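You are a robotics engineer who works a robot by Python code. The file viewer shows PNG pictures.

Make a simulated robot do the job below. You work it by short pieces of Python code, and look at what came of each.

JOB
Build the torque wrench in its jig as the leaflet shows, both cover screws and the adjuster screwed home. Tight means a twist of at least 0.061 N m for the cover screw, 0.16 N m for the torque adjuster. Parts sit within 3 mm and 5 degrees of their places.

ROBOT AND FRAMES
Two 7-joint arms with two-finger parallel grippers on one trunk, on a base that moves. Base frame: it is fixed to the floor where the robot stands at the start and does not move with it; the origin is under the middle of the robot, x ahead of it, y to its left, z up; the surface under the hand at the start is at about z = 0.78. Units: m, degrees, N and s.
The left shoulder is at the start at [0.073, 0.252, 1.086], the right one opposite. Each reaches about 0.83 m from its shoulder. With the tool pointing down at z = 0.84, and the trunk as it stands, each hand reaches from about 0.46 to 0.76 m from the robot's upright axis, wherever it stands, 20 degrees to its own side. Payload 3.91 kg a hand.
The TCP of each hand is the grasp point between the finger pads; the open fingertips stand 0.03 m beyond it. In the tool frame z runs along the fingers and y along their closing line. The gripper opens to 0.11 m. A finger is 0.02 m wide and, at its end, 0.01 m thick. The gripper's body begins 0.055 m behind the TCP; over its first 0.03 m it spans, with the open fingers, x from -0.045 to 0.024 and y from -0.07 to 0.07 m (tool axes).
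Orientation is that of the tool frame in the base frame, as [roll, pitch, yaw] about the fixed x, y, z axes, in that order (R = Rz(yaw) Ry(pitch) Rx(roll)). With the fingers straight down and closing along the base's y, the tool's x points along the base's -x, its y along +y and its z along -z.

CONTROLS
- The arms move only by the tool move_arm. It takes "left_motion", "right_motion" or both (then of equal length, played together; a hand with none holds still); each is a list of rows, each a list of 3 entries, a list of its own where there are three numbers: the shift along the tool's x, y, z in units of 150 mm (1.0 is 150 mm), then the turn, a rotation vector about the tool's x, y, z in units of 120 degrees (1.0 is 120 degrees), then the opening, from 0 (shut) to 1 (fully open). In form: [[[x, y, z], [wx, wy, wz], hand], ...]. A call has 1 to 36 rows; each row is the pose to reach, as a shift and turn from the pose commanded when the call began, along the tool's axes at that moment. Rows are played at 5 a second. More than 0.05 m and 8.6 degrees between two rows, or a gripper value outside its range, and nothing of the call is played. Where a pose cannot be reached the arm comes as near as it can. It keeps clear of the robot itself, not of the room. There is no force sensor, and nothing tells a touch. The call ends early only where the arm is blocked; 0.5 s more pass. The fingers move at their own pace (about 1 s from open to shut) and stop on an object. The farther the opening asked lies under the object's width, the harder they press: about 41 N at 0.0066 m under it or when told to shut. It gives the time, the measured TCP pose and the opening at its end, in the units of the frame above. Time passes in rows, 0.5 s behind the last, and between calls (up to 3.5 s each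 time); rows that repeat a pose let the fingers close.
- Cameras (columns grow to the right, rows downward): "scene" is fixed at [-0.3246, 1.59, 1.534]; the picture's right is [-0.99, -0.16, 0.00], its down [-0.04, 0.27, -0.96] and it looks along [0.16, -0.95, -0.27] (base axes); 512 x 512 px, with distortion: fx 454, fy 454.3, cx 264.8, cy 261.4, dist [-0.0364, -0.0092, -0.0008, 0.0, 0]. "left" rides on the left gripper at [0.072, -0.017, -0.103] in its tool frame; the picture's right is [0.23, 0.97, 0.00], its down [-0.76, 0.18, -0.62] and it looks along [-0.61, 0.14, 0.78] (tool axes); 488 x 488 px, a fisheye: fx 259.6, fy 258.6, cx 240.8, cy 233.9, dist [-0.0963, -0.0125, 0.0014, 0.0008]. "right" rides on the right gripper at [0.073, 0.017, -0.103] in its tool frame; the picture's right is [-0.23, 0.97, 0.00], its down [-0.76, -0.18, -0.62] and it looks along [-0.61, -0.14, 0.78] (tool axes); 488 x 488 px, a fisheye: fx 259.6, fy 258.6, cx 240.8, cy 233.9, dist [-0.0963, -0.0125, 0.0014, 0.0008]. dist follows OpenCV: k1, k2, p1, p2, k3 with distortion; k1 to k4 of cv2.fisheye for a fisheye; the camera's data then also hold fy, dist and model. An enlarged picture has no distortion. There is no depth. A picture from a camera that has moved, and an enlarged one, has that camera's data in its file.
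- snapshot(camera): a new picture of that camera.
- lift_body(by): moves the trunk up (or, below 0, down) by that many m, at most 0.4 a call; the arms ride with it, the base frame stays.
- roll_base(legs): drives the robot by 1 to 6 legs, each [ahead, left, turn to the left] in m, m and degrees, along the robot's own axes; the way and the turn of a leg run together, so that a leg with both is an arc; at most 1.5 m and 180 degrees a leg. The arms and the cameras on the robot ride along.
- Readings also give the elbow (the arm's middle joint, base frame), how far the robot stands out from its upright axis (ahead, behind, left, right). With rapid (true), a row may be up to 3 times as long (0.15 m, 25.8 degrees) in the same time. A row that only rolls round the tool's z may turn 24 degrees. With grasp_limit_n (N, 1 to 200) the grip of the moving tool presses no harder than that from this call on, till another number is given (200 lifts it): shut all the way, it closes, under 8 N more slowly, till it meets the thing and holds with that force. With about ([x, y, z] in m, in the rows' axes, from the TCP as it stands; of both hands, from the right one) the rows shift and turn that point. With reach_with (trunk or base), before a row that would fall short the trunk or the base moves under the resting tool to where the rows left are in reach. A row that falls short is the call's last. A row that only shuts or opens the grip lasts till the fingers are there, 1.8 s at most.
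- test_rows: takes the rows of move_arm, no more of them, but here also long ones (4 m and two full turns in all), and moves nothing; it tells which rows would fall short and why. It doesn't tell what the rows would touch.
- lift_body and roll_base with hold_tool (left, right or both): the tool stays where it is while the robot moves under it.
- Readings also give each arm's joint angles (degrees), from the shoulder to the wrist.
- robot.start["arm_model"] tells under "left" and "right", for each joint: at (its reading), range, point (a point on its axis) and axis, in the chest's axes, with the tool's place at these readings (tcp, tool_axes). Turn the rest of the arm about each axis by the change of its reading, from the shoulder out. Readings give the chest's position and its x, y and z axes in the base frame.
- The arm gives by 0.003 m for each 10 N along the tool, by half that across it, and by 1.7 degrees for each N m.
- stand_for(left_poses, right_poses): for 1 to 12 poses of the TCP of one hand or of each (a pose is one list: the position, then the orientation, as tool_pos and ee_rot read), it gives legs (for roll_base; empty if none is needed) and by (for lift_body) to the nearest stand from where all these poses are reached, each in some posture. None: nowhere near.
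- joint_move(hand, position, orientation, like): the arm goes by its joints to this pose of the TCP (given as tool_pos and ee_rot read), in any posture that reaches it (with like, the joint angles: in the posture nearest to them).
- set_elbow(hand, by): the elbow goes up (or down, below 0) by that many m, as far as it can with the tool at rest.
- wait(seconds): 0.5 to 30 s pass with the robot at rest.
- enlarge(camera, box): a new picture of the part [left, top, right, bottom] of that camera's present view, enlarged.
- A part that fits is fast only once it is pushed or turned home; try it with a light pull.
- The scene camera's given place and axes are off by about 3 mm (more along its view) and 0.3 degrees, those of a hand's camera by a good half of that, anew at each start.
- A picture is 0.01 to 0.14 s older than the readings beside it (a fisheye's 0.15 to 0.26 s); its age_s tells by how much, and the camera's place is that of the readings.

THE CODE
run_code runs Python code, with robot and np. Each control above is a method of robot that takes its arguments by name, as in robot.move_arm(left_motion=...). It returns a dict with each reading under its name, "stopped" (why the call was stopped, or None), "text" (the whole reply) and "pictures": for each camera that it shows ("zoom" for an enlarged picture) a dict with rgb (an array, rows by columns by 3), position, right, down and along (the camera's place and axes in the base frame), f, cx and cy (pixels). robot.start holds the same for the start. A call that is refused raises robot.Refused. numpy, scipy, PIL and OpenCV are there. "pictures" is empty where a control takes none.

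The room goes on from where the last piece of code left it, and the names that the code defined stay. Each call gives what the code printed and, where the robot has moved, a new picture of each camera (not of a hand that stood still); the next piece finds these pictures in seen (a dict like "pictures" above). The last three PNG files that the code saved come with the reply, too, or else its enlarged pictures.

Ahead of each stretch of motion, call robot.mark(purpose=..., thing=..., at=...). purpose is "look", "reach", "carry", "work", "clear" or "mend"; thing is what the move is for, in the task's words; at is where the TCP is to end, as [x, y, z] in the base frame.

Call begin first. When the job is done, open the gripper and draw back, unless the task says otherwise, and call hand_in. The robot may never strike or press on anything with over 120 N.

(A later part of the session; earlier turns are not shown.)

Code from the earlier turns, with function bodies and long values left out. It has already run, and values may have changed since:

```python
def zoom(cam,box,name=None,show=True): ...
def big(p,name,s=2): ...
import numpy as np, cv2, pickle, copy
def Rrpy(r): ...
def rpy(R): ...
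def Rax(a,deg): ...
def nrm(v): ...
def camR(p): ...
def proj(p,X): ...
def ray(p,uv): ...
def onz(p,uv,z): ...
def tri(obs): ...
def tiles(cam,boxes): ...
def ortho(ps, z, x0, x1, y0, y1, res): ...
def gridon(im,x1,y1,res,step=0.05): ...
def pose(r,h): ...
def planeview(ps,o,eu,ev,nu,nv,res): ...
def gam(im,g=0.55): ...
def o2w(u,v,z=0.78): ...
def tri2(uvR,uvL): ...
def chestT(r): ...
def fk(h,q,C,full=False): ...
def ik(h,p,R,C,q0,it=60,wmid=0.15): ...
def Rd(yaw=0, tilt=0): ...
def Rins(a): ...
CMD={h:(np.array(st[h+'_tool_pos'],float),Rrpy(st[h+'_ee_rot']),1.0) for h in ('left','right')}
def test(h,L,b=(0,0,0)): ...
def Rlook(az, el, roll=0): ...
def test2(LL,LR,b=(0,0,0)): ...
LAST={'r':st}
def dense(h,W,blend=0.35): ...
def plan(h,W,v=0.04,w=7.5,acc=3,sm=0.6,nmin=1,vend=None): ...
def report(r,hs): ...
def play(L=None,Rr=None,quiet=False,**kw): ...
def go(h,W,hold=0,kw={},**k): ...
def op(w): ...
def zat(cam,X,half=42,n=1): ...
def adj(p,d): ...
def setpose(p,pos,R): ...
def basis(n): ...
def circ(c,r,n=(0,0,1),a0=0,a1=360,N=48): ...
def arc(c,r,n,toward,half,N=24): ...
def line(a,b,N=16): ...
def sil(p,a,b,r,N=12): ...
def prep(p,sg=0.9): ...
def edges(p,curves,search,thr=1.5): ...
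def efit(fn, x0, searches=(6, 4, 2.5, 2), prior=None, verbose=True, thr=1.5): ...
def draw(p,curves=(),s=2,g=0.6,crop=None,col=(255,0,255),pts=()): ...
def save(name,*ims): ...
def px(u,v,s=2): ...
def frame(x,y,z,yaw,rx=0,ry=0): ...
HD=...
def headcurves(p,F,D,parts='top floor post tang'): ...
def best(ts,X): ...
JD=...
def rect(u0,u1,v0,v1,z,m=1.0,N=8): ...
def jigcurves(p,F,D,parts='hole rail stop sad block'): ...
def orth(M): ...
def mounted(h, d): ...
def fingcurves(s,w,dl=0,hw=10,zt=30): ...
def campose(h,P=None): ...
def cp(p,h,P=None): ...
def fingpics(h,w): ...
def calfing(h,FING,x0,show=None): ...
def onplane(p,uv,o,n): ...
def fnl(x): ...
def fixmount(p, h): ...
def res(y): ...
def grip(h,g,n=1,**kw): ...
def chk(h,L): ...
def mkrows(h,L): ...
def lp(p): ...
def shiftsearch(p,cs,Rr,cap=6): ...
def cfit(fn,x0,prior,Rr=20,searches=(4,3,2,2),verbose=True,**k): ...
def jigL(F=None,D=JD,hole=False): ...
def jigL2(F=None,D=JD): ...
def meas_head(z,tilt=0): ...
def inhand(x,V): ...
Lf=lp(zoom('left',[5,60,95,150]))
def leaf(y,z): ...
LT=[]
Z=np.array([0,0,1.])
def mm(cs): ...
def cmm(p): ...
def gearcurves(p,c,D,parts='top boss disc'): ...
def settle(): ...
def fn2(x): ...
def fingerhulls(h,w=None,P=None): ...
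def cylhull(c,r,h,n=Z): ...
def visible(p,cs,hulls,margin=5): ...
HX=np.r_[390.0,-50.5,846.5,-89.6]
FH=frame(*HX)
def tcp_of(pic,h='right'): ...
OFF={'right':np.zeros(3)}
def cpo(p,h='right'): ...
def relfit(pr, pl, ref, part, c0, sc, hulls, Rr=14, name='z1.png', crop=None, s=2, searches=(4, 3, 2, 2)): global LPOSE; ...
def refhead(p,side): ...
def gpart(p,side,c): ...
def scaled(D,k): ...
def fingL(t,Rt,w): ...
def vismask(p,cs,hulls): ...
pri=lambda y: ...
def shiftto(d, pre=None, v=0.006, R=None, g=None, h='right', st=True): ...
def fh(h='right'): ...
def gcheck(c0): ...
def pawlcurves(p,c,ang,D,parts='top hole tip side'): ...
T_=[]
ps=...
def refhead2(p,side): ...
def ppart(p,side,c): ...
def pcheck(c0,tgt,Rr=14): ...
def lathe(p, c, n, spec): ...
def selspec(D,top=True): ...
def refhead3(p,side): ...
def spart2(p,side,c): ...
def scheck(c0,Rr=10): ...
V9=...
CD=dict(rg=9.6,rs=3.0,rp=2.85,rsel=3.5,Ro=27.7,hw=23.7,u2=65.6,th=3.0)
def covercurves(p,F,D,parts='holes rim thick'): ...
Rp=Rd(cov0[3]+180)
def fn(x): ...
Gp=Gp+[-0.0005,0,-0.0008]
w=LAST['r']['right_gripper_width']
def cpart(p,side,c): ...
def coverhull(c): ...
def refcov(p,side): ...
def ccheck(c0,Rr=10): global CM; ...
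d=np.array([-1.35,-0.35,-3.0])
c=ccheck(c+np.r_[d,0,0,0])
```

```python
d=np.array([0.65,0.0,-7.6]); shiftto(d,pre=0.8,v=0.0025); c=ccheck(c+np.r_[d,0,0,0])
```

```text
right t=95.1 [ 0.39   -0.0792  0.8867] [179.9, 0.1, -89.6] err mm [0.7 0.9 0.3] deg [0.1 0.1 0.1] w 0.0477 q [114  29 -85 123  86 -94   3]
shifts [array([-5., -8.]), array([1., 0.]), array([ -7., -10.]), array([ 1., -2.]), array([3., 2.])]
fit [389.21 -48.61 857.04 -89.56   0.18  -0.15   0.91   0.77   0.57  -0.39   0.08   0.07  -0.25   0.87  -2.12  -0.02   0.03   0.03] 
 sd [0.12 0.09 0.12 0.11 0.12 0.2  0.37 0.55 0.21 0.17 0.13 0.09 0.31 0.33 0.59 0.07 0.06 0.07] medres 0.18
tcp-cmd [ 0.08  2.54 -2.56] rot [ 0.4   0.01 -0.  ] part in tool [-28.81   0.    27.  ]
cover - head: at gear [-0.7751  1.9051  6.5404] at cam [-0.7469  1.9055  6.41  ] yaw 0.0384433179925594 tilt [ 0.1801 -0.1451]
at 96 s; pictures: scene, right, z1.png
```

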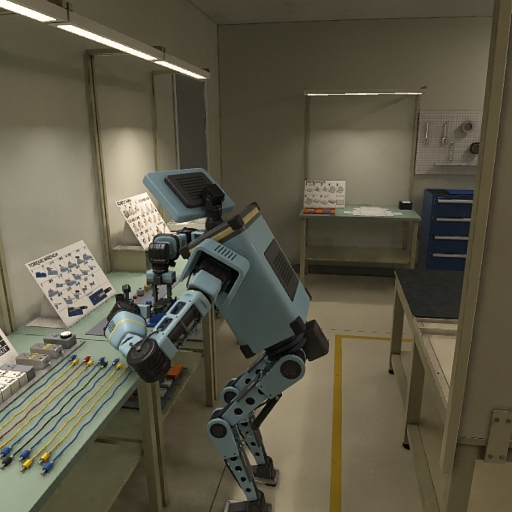

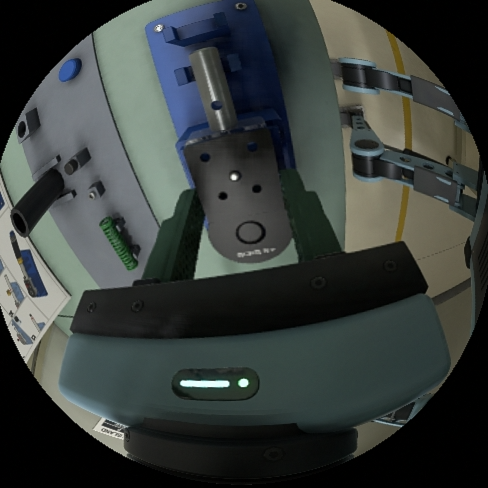

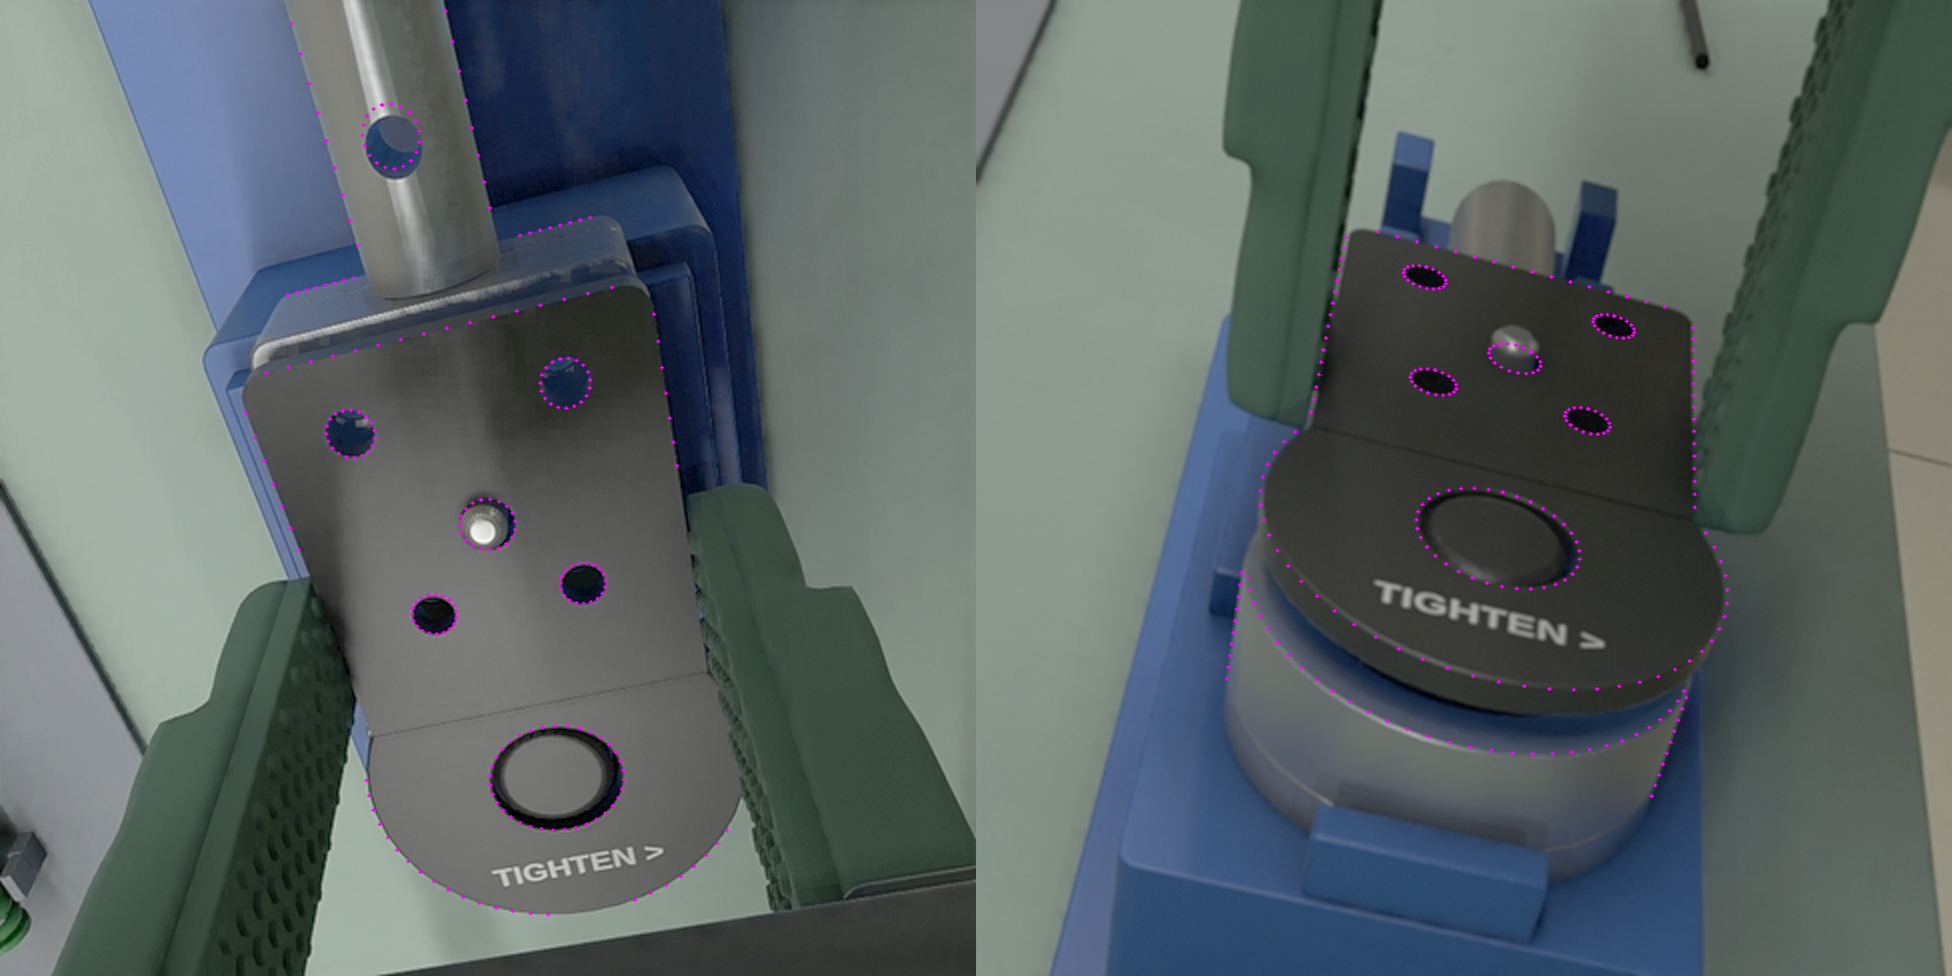

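```python
OFF['right']=np.array([0.1,0.8,-3.0])*1e-3
c=ccheck(np.array([389.25,-50.4,856.2,-89.58,0.05,-0.2]),Rr=3)
```

```text
shifts [array([-1., -3.]), array([1., 0.]), array([-1., -3.]), array([ 1., -2.]), array([0., 1.])]
fit [389.15 -49.58 856.44 -89.52   0.01  -0.14   0.07   0.22   0.51  -0.18   0.07   0.01  -0.24   0.93  -2.16  -0.01   0.03   0.02] 
 sd [0.12 0.09 0.12 0.11 0.11 0.2  0.35 0.4  0.19 0.13 0.12 0.09 0.31 0.32 0.58 0.06 0.06 0.06] medres 0.13
tcp-cmd [ 0.07  1.64 -3.03] rot [0.19 0.02 0.04] part in tool [-28.85   0.03  27.02]
cover - head: at gear [-0.8354  0.9216  5.9417] at cam [-0.777   0.922   5.9353] yaw 0.0800411241705632 tilt [ 0.01   -0.1415]
at 96 s; pictures: z1.png
```

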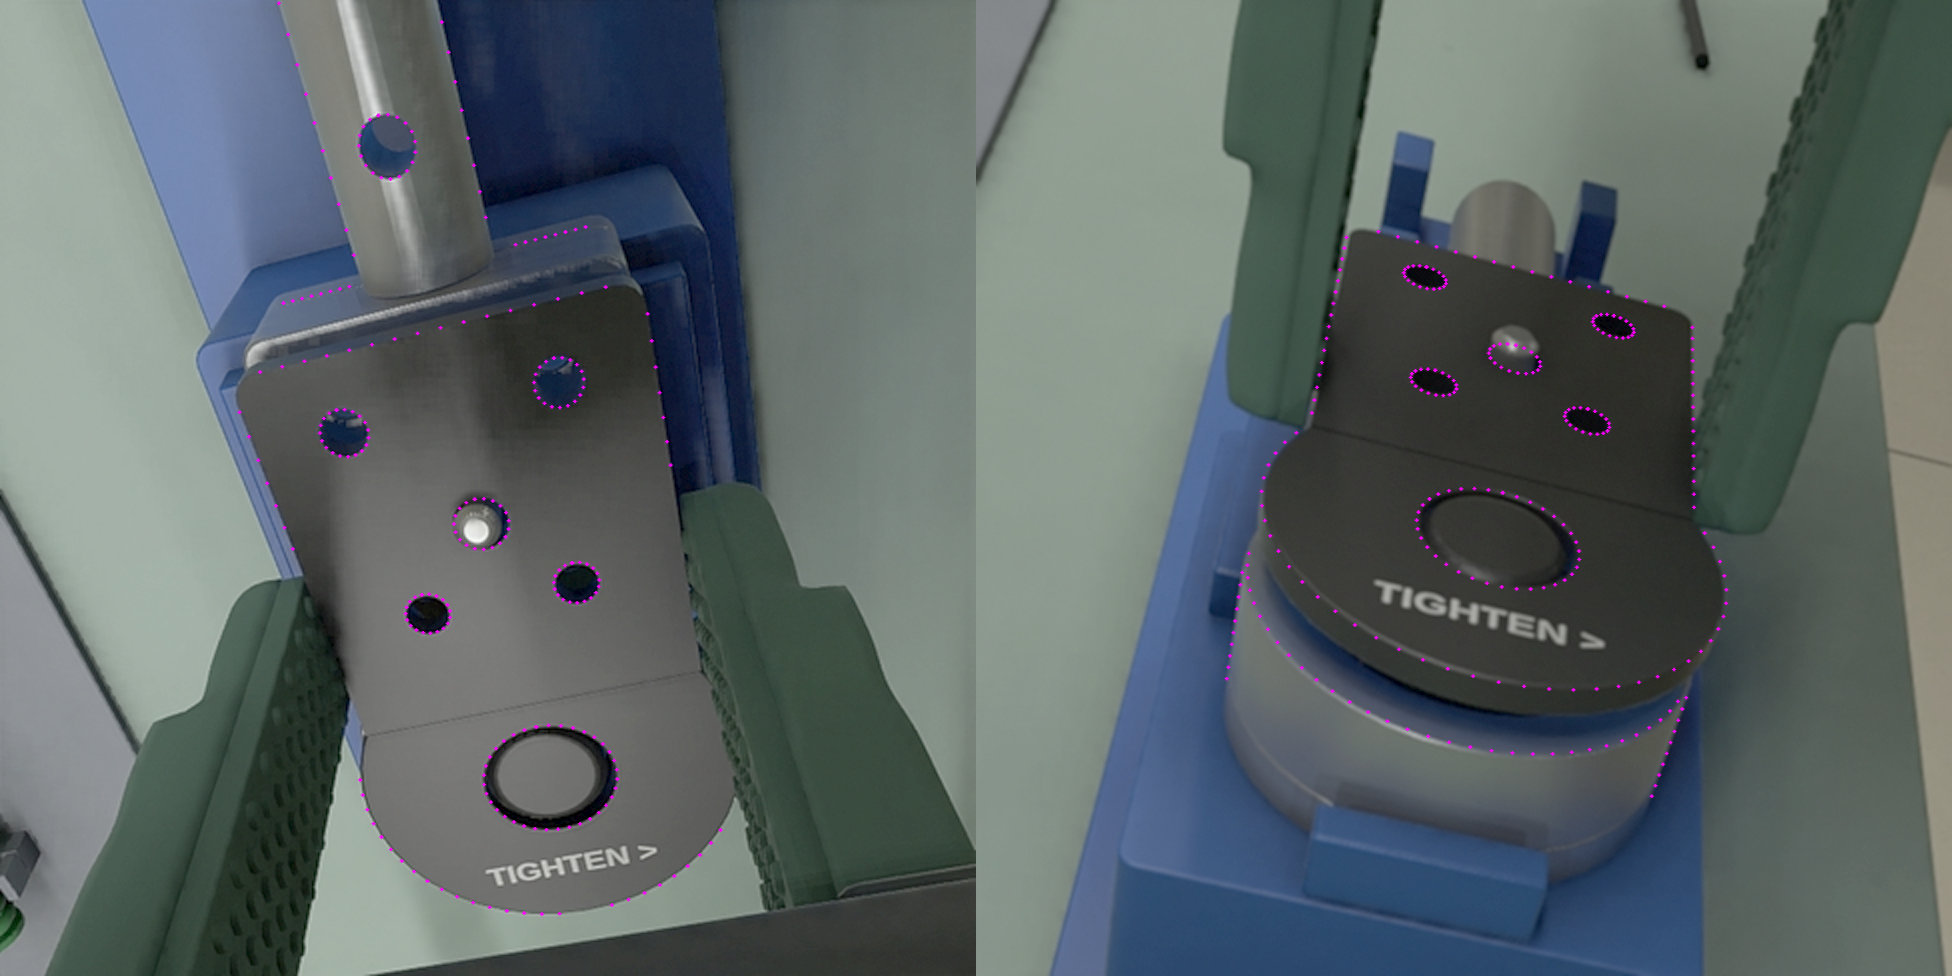

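```python
d=np.array([0.7,-0.8,-6.5]); shiftto(d,pre=0.6,v=0.002)
def refcov(p,side):
    if side=='right': return headcurves(p,FH,HD,'tang')+[FH(line([HD['u2']+0.3,11,-14],[HD['u2']+0.3,20,-14],8)),FH(line([HD['u2']+0.3,-11,-14],[HD['u2']+0.3,-20,-14],8))]
    return [FH(arc([0,0,-14],28,Z,[-1,0,0],70,30))]+[FH(c) for c in sil({'position':Rax(Z,-HX[3])@(p['position']*1000-HX[:3])},[0,0,-2],[0,0,-17],28,10)]
c=ccheck(np.array([390,-50.5,850.6,-89.55,0.05,-0.1]),Rr=6)
```

```text
right t=96.9 [ 0.3898 -0.0816  0.8802] [180.0, 0.1, -89.6] err mm [-0.2 -0.7  0.3] deg [0.1 0.  0.1] w 0.0477 q [114  29 -86 123  85 -94   3]
shifts [array([-3., -5.]), array([ 0., -1.]), array([-3., -6.]), array([1., 0.]), array([2., 1.])]
fit [389.58 -49.64 851.26 -89.57   0.23  -0.17   0.31   0.13  -0.4   -0.44   0.06   0.06  -0.16   0.48  -1.83  -0.     0.01   0.03] 
 sd [0.11 0.1  0.2  0.1  0.13 0.21 0.36 0.58 0.26 0.19 0.13 0.09 0.31 0.33 0.73 0.06 0.06 0.07] medres 0.14
tcp-cmd [-0.23  2.36 -2.06] rot [ 0.45 -0.02 -0.01] part in tool [-28.74   0.04  26.81]
cover - head: at gear [-0.4049  0.8764  0.762 ] at cam [-0.3804  0.8769  0.5938] yaw 0.03333717705160666 tilt [ 0.2321 -0.168 ]
at 97 s; pictures: scene, right, z1.png
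```

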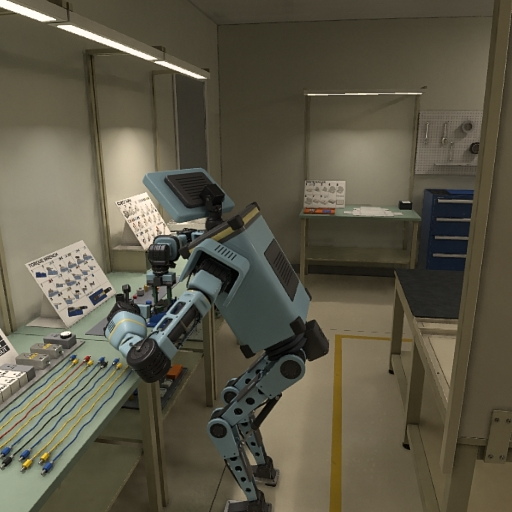

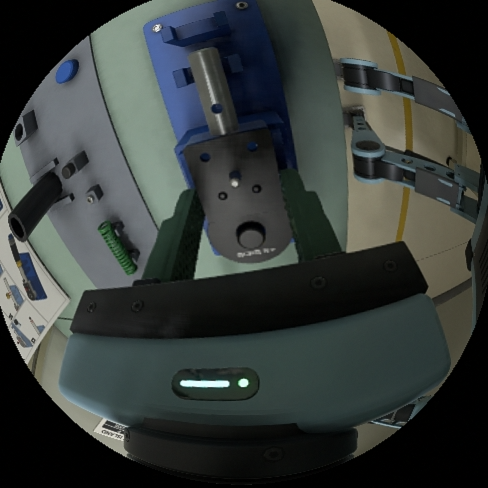

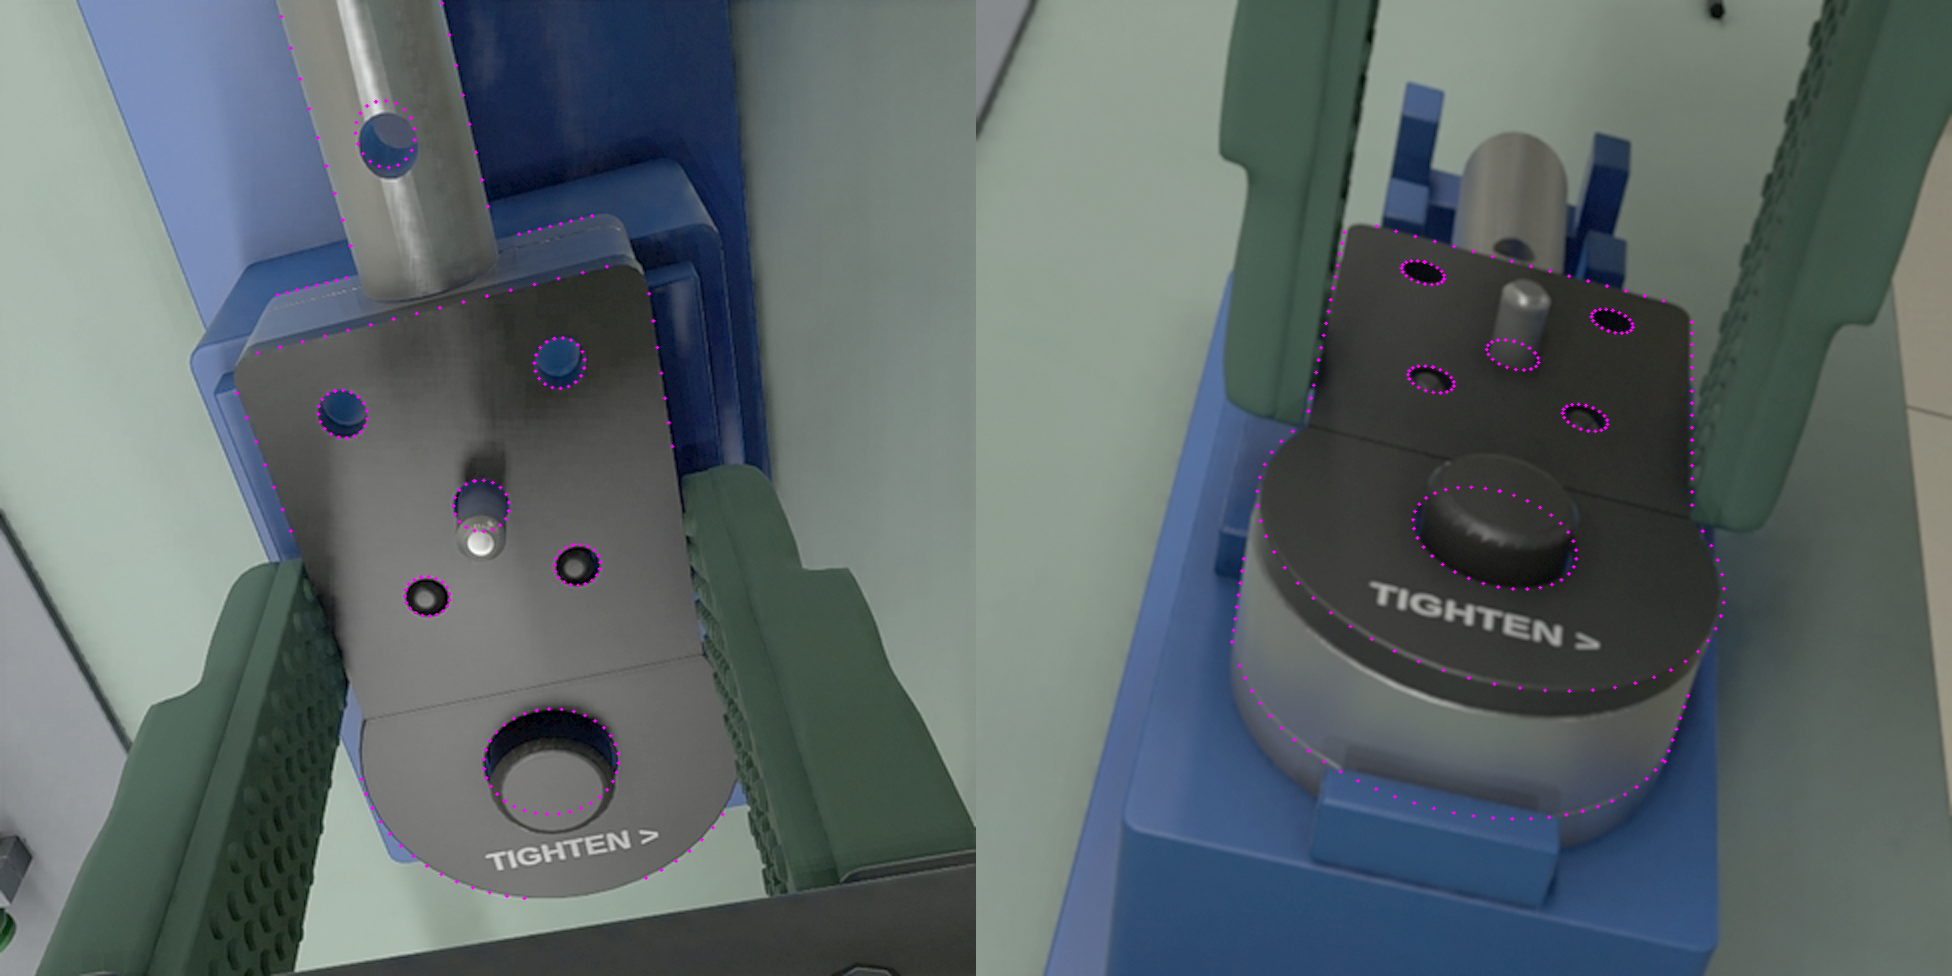

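```python
OFF['right']=np.array([-0.2,1.2,-2.7])*1e-3
q=cpo(zat('right',FH([42,0,4]),42,3)); prep(q)
def fn(x):
    F=frame(*x[:4]); cs=covercurves(q,F,CD,'holes')[2:]
    return [(q,cs+[F(circ([HD['up']+x[4],s*HD['vp']+x[5],0.4],x[6],N=16)) for s in (1,-1)])]
x0=np.array([389.6,-50.5,850.5,-89.57,0,0.3,1.2]); x=cfit(fn,x0,lambda y:(y-x0)/np.r_[2,2,.3,1,1,1,.5],Rr=14)
save('z1.png',draw(*fn(x)[0],s=3))
```

```text
shifts [array([-1., -3.])]
fit [389.53 -51.02 850.73 -89.55  -0.1    0.37   1.16] 
 sd [0.1  0.08 0.17 0.09 0.05 0.07 0.03] medres 0.05
at 97 s; pictures: z1.png
```

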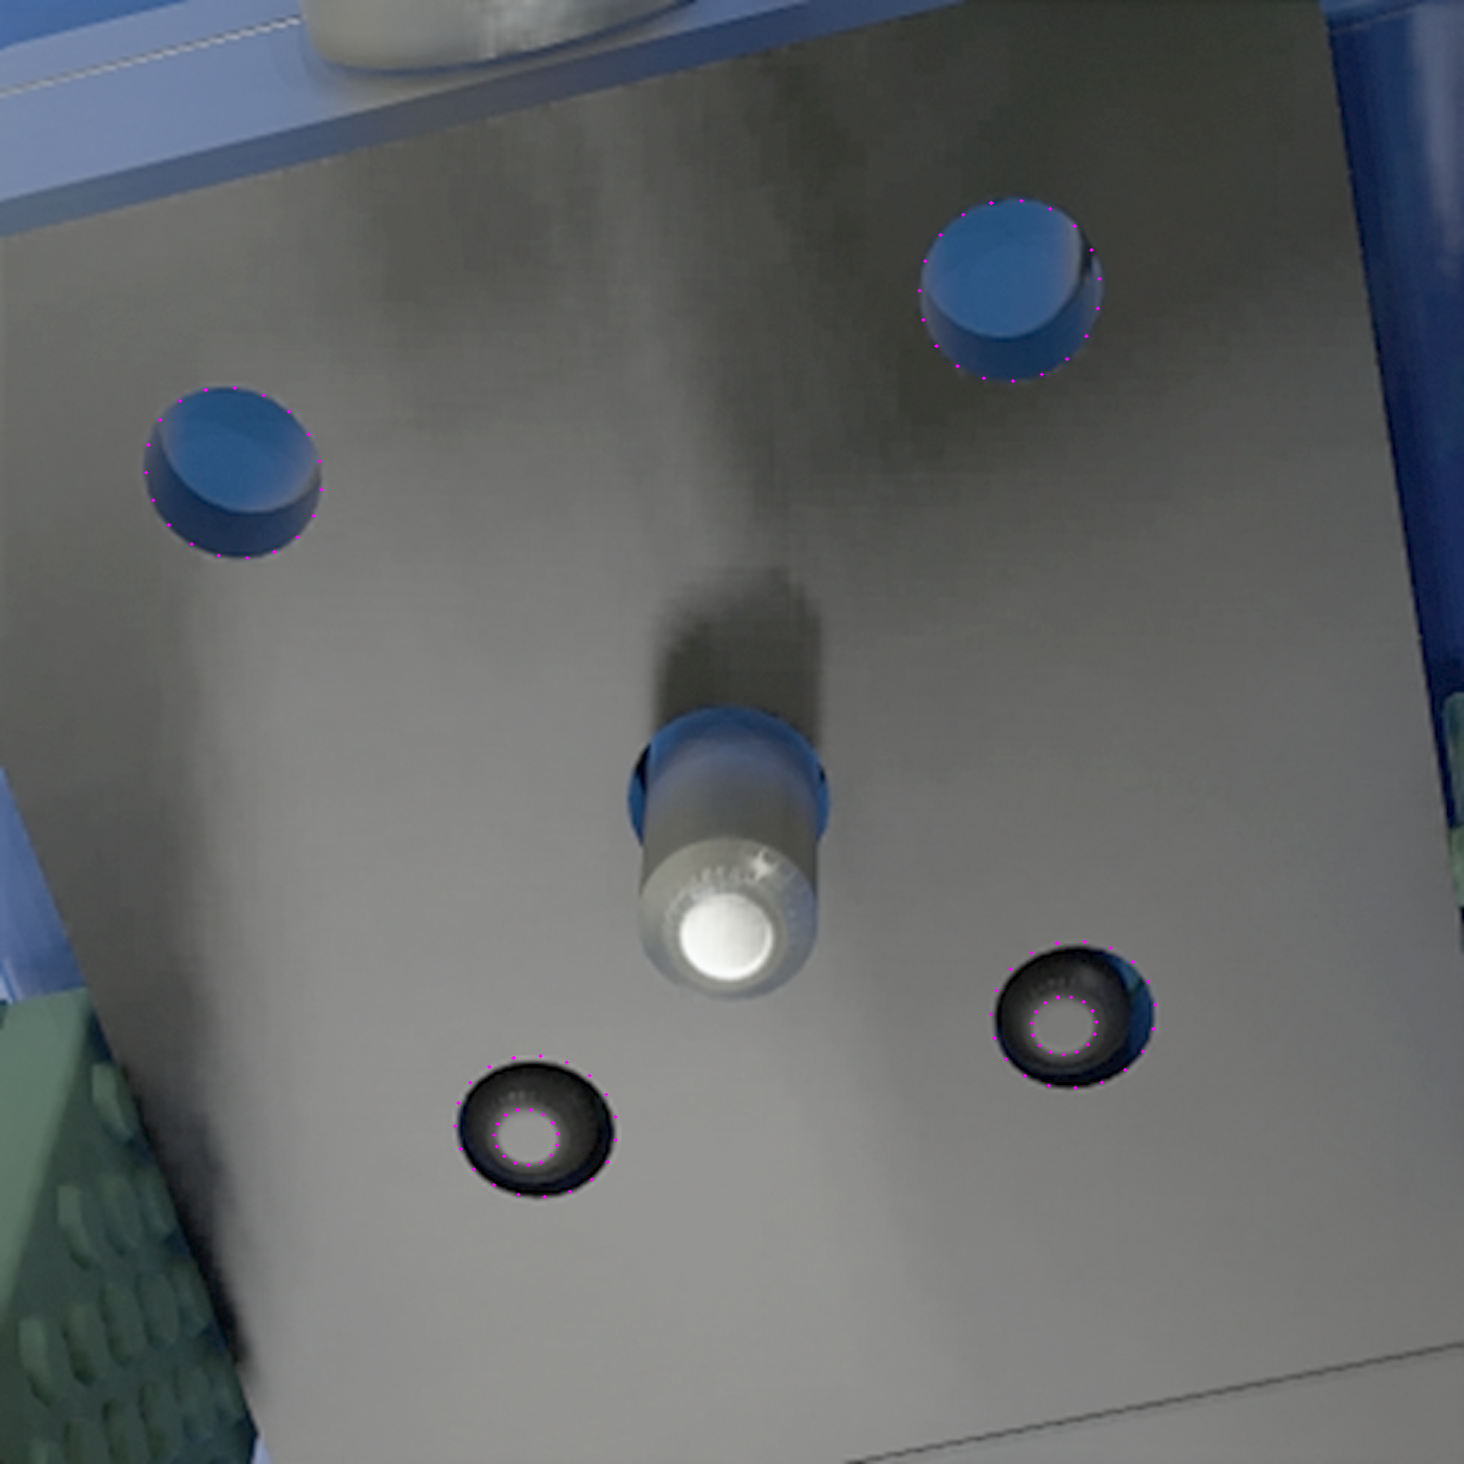

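```python
p,R,_=CMD['right']
play(None,[(p+[0.0005,0,0.0002],R,0),(p+[0.0007,0,0.0003],R,0)],quiet=True)
p,R,_=CMD['right']
Hp=np.array([0.5395,-0.083,0.846]); Rp=Rd(215)
W=[(p+[0,0,0.035],R,op(0.056),0.02),(np.array([0.47,-0.085,0.91]),Rd(150),op(0.035)),(Hp+[0,0,0.03],Rp,op(0.02)),(Hp,Rp,op(0.02),0.012)]
t=chk('right',plan('right',W,w=8)); print(t)
robot.mark(purpose='clear',thing='cover plate',at=(p+[0,0,0.035]).tolist())
grip('right',op(0.056))
q=cpo(zat('right',FH([42,0,4]),42,3)); prep(q); x=cfit(fn,x0,lambda y:(y-x0)/np.r_[2,2,.3,1,1,1,.5],Rr=14); covoff=x[4:6]
if 'every row' in t:
    robot.mark(purpose='reach',thing='cover screw',at=Hp.tolist())
    go('right',W,w=8); settle()
    s1=cp(zat('right',[0.54,-0.083,0.798],32,2),'right'); prep(s1)
    V10={k:cp(zat('right',X,42,2),'right') for k,X in dict(pin=[0.54,-0.124,0.81],spring=[0.54,-0.015,0.80]).items()}
    save('z1.png',draw(s1),draw(V9['screwB']))
    save('z2.png',draw(zat('left',[0.39,-0.075,0.845],36,3)))
```

```text
every row is in reach
right t=98.5 [ 0.3899 -0.0816  0.8803] [180.0, 0.1, -89.6] err mm [-0.8 -0.7  0.1] deg [0.1 0.  0.1] w 0.0557 q [114  29 -86 123  85 -94   3]
shifts [array([-7., -2.])]
fit [390.25 -51.   850.82 -89.59  -0.14   0.33   1.16] 
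 sd [0.09 0.07 0.17 0.09 0.05 0.07 0.03] medres 0.06
right t=103.4 [ 0.5395 -0.0822  0.8465] [-180.0, -0.1, 35.1] err mm [0.  0.8 0.5] deg [ 0.06 -0.08  0.1 ] w 0.0205 q [ 114   23  -88   89   84  -89 -148]
at 104 s; pictures: scene, right, z1.png, z2.png
```

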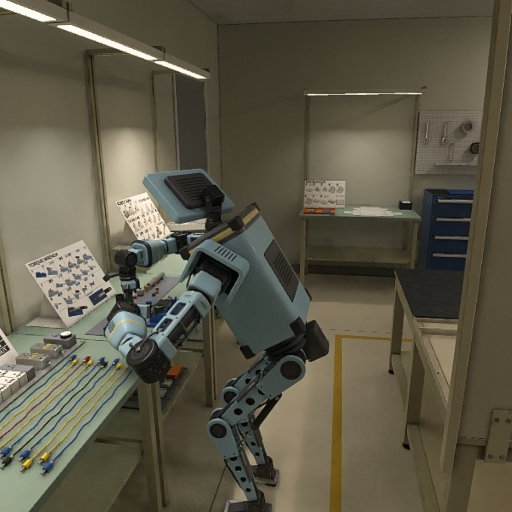

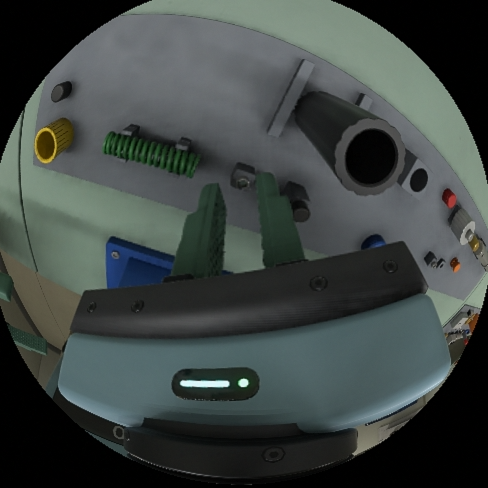

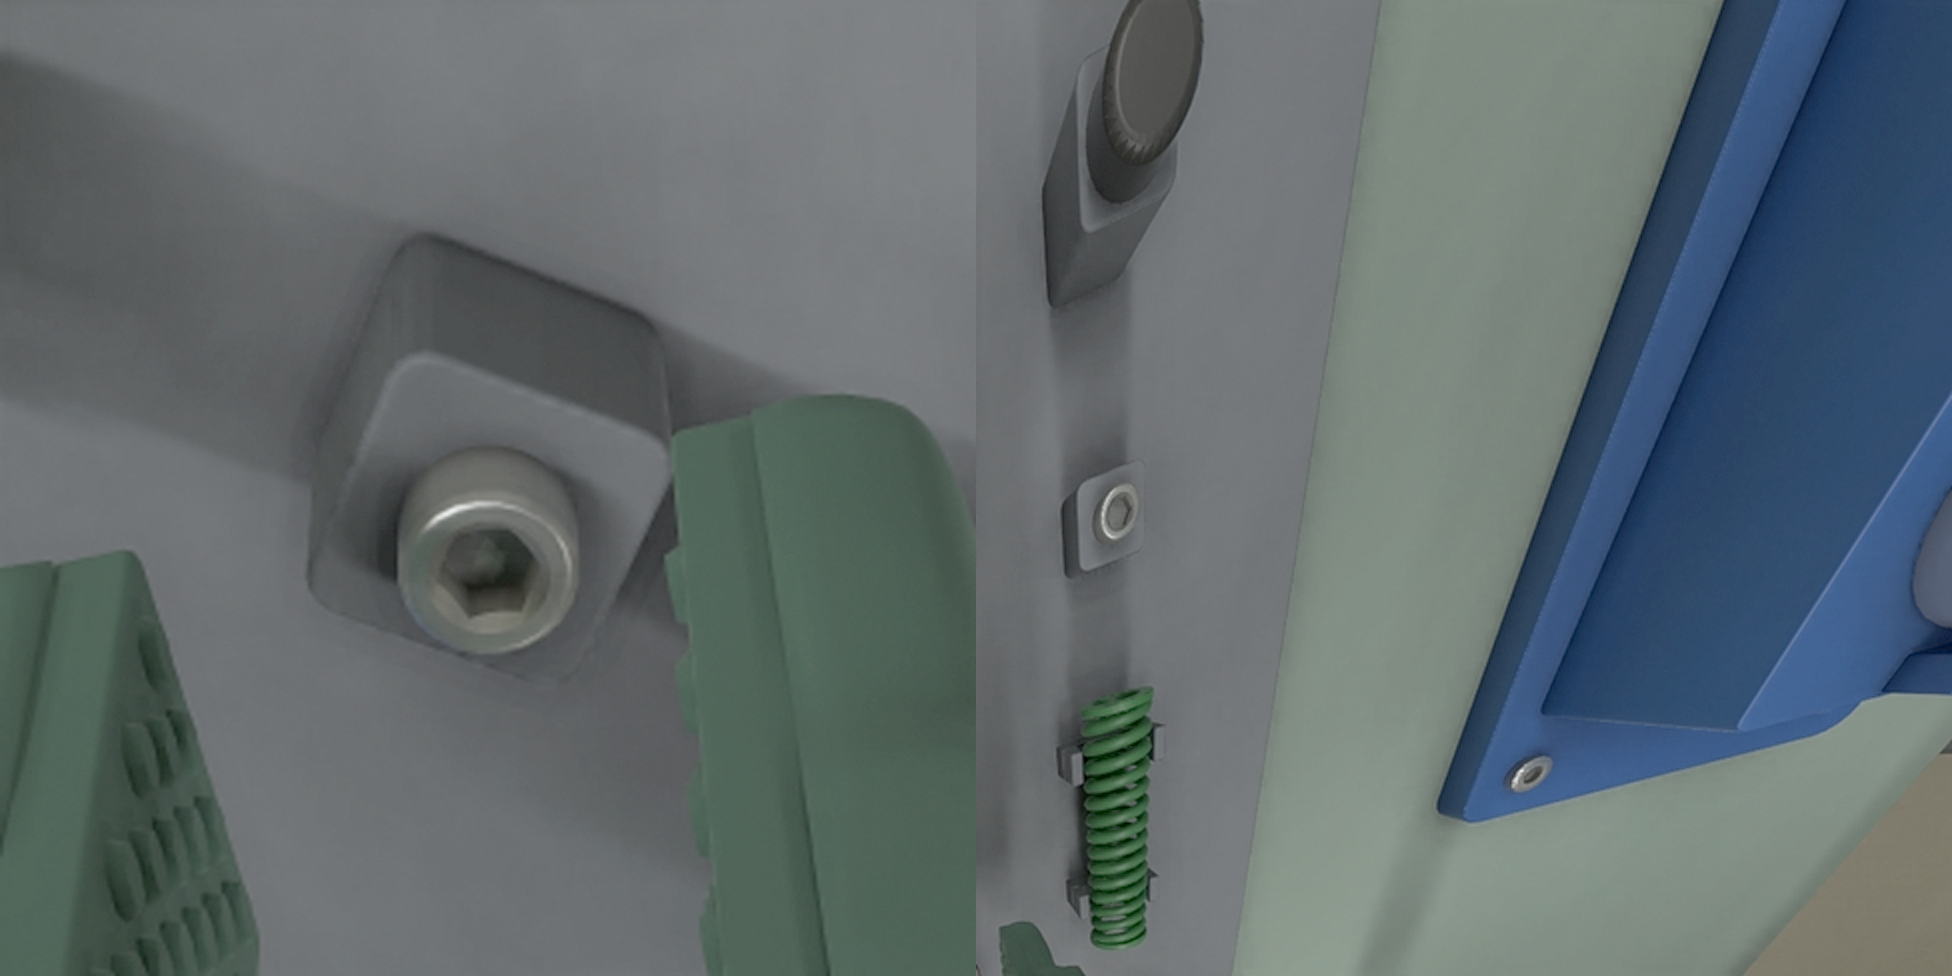

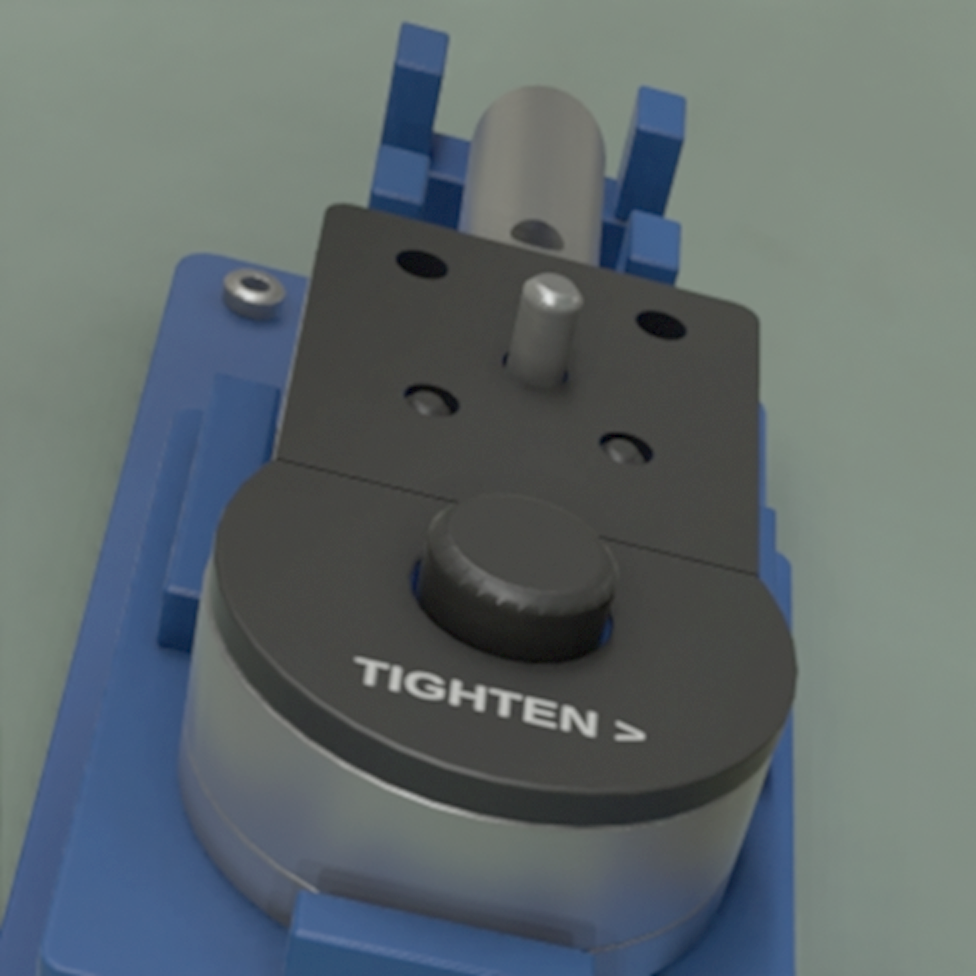

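```python
save('z1.png',draw(s1,s=2),draw(V9['screwB'],s=2))
print(s1['f'],s1['position'],V9['screwB']['f'],V9['screwB']['position'])
```

```text
1820.5 [ 0.6094 -0.0552  0.9492] 246.7 [ 0.5898 -0.0742  0.9512]
at 104 s; pictures: z1.png
```

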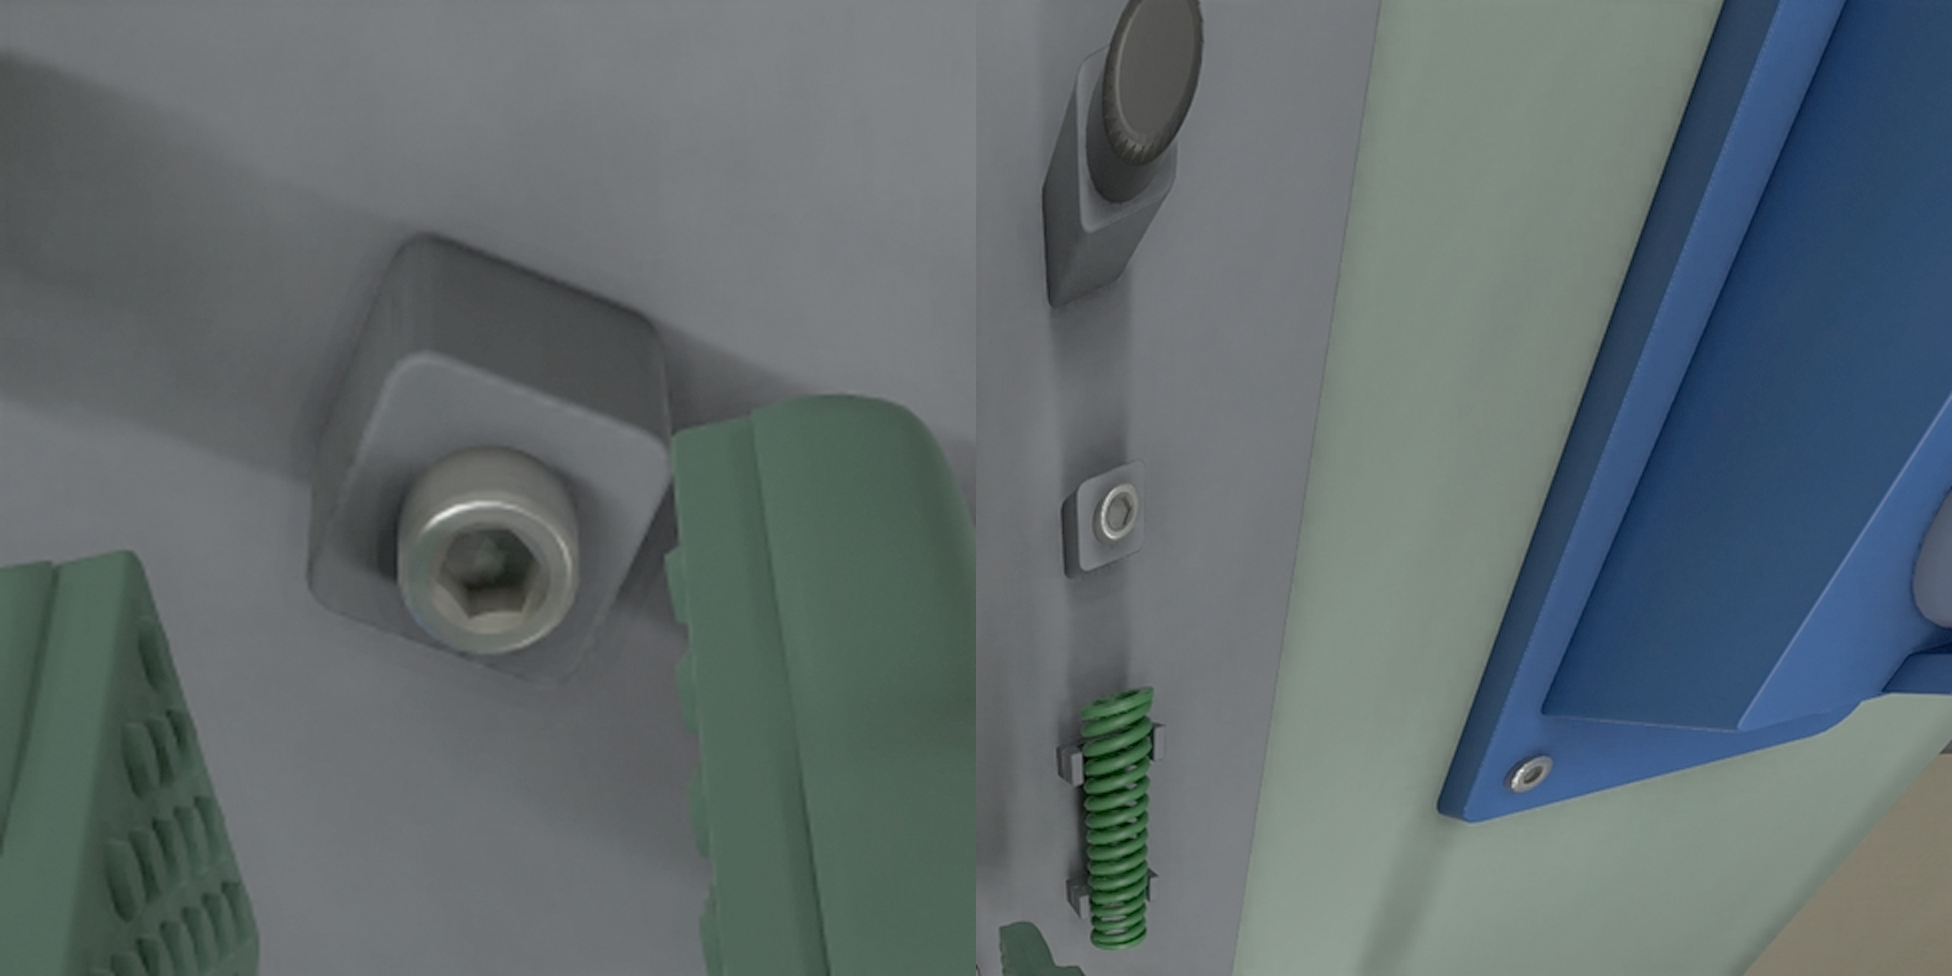

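```python
import glob
print(sorted(glob.glob('*.png')))
def ispic(v): return isinstance(v,dict) and 'rgb' in v
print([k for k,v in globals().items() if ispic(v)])
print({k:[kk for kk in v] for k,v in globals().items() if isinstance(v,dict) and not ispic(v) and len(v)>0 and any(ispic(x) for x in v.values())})
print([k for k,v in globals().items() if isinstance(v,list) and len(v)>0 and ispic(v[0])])
```

```text
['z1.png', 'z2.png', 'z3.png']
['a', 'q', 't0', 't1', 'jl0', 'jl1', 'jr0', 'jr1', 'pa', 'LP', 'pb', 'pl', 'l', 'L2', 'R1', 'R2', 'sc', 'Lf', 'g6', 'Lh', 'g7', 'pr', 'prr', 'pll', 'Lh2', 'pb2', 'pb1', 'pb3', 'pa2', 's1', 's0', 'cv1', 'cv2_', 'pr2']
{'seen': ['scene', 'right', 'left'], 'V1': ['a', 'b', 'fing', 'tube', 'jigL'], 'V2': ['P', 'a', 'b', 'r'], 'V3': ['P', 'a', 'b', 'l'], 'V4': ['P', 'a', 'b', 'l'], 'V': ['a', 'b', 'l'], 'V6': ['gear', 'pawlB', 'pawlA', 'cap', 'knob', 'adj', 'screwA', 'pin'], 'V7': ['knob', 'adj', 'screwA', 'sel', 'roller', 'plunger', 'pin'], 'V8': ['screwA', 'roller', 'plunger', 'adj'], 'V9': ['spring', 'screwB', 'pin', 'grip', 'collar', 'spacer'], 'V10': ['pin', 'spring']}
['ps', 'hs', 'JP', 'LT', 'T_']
at 104 s; pictures: none, as the robot has not moved
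```

```python
sc_=robot.snapshot(camera='scene')['pictures']['scene']
save('z1.png',draw(sc_,s=2,g=0.8),draw(Lf,s=2,g=0.8))
print(Lf['position'],Lf['f'],[ (p['position'],p['f']) for p in ps][:3], len(LT), len(T_))
```

```text
[0.4073 0.1832 0.9948] 280.5 [(array([ 0.5279, -0.2536,  0.9523]), 389.6), (array([ 0.5279, -0.2536,  0.9523]), 389.6), (array([ 0.5279, -0.2536,  0.9523]), 389.6)] 3 2
at 104 s; pictures: z1.png
```

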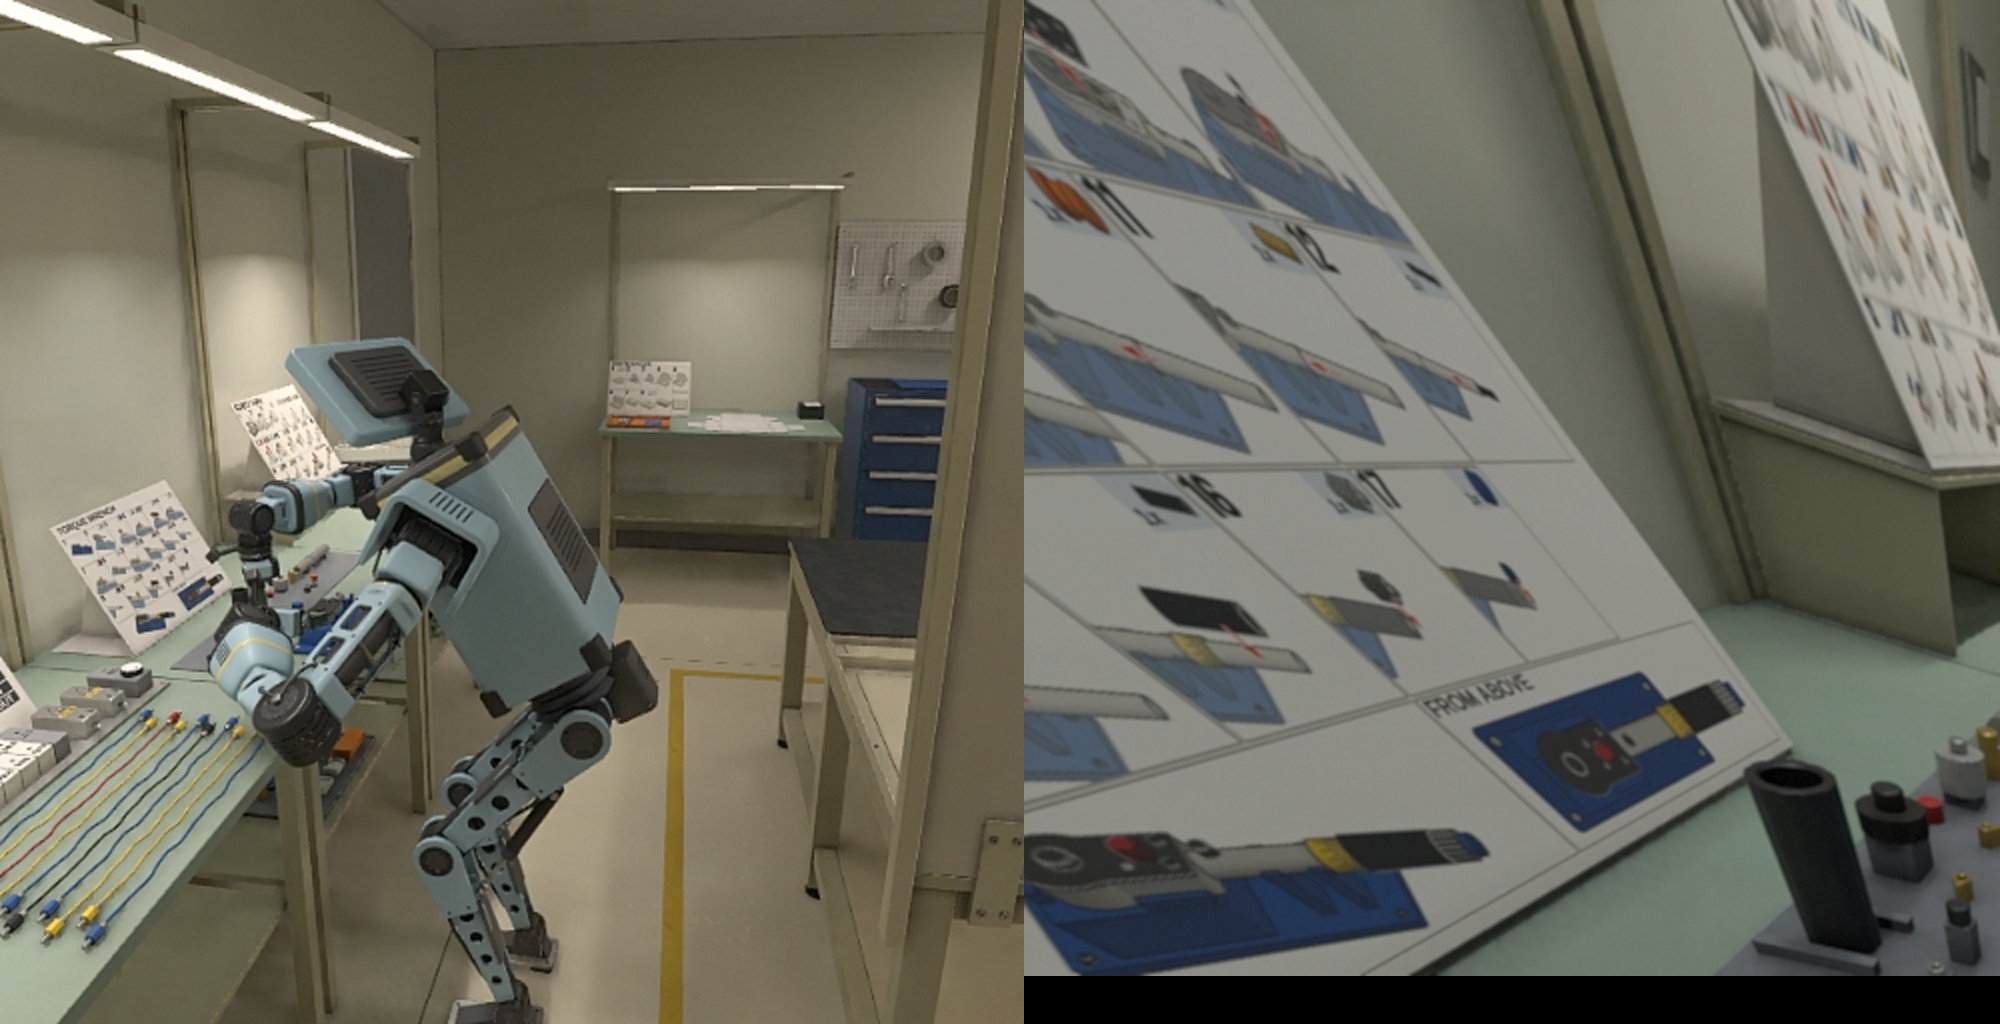

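```python
pS=cp(s1,'right'); pV=V9['screwB']; prep(pS); prep(pV)
for z in (0.799,0.801,0.803): print(z,onz(pS,px(488,578),z)*1000)
print(tri([(pS,px(488,578)),(pV,px(1119-976,511))]))
# stand corners: top and bottom of the near vertical edge
def vh(p,top,bot,z0):
    B=onz(p,bot,z0); d=ray(p,top); A=np.array([d,-np.array([0,0,1.])]).T; t=np.linalg.lstsq(A,B-p['position'],rcond=None)[0]; return B*1000,t[1]*1000
print(vh(pS,px(418,353),px(420,234),0.7835))
print(vh(pS,px(668,445),px(657,330),0.7835))
```

```text
0.799 [536.9405 -85.669  799.    ]
0.801 [537.9056 -85.2637 801.    ]
0.803 [538.8707 -84.8584 803.    ]
(array([ 0.5393, -0.0848,  0.8037]), array([0.1659, 0.1659]))
(array([544.9681, -79.0117, 783.5   ]), np.float64(13.284258401530405))
(array([544.7506, -91.3645, 783.5   ]), np.float64(12.474816907393587))
at 104 s; pictures: none, as the robot has not moved
```

```python
sl=zat('left',[0.539,-0.085,0.806],half=30,n=3); sl=lp(sl)
print(sl['position'],sl['f'])
P=CMD['right']
fing=[np.array([P[0]+P[1]@[x,s*(0.01+y),0.03] for x in np.linspace(-0.01,0.01,9)]) for s in(-1,1) for y in (0,0.01)]
save('z1.png',draw(sl,fing+lathe(sl,[538,-85.2,801.3],[0,0,1],[('full',0,4.2),('near',5,4.2,80)]),s=2),draw(sl,s=2))
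```

```text
[0.4067 0.18   0.9927] 1173.7
at 104 s; pictures: z1.png
```

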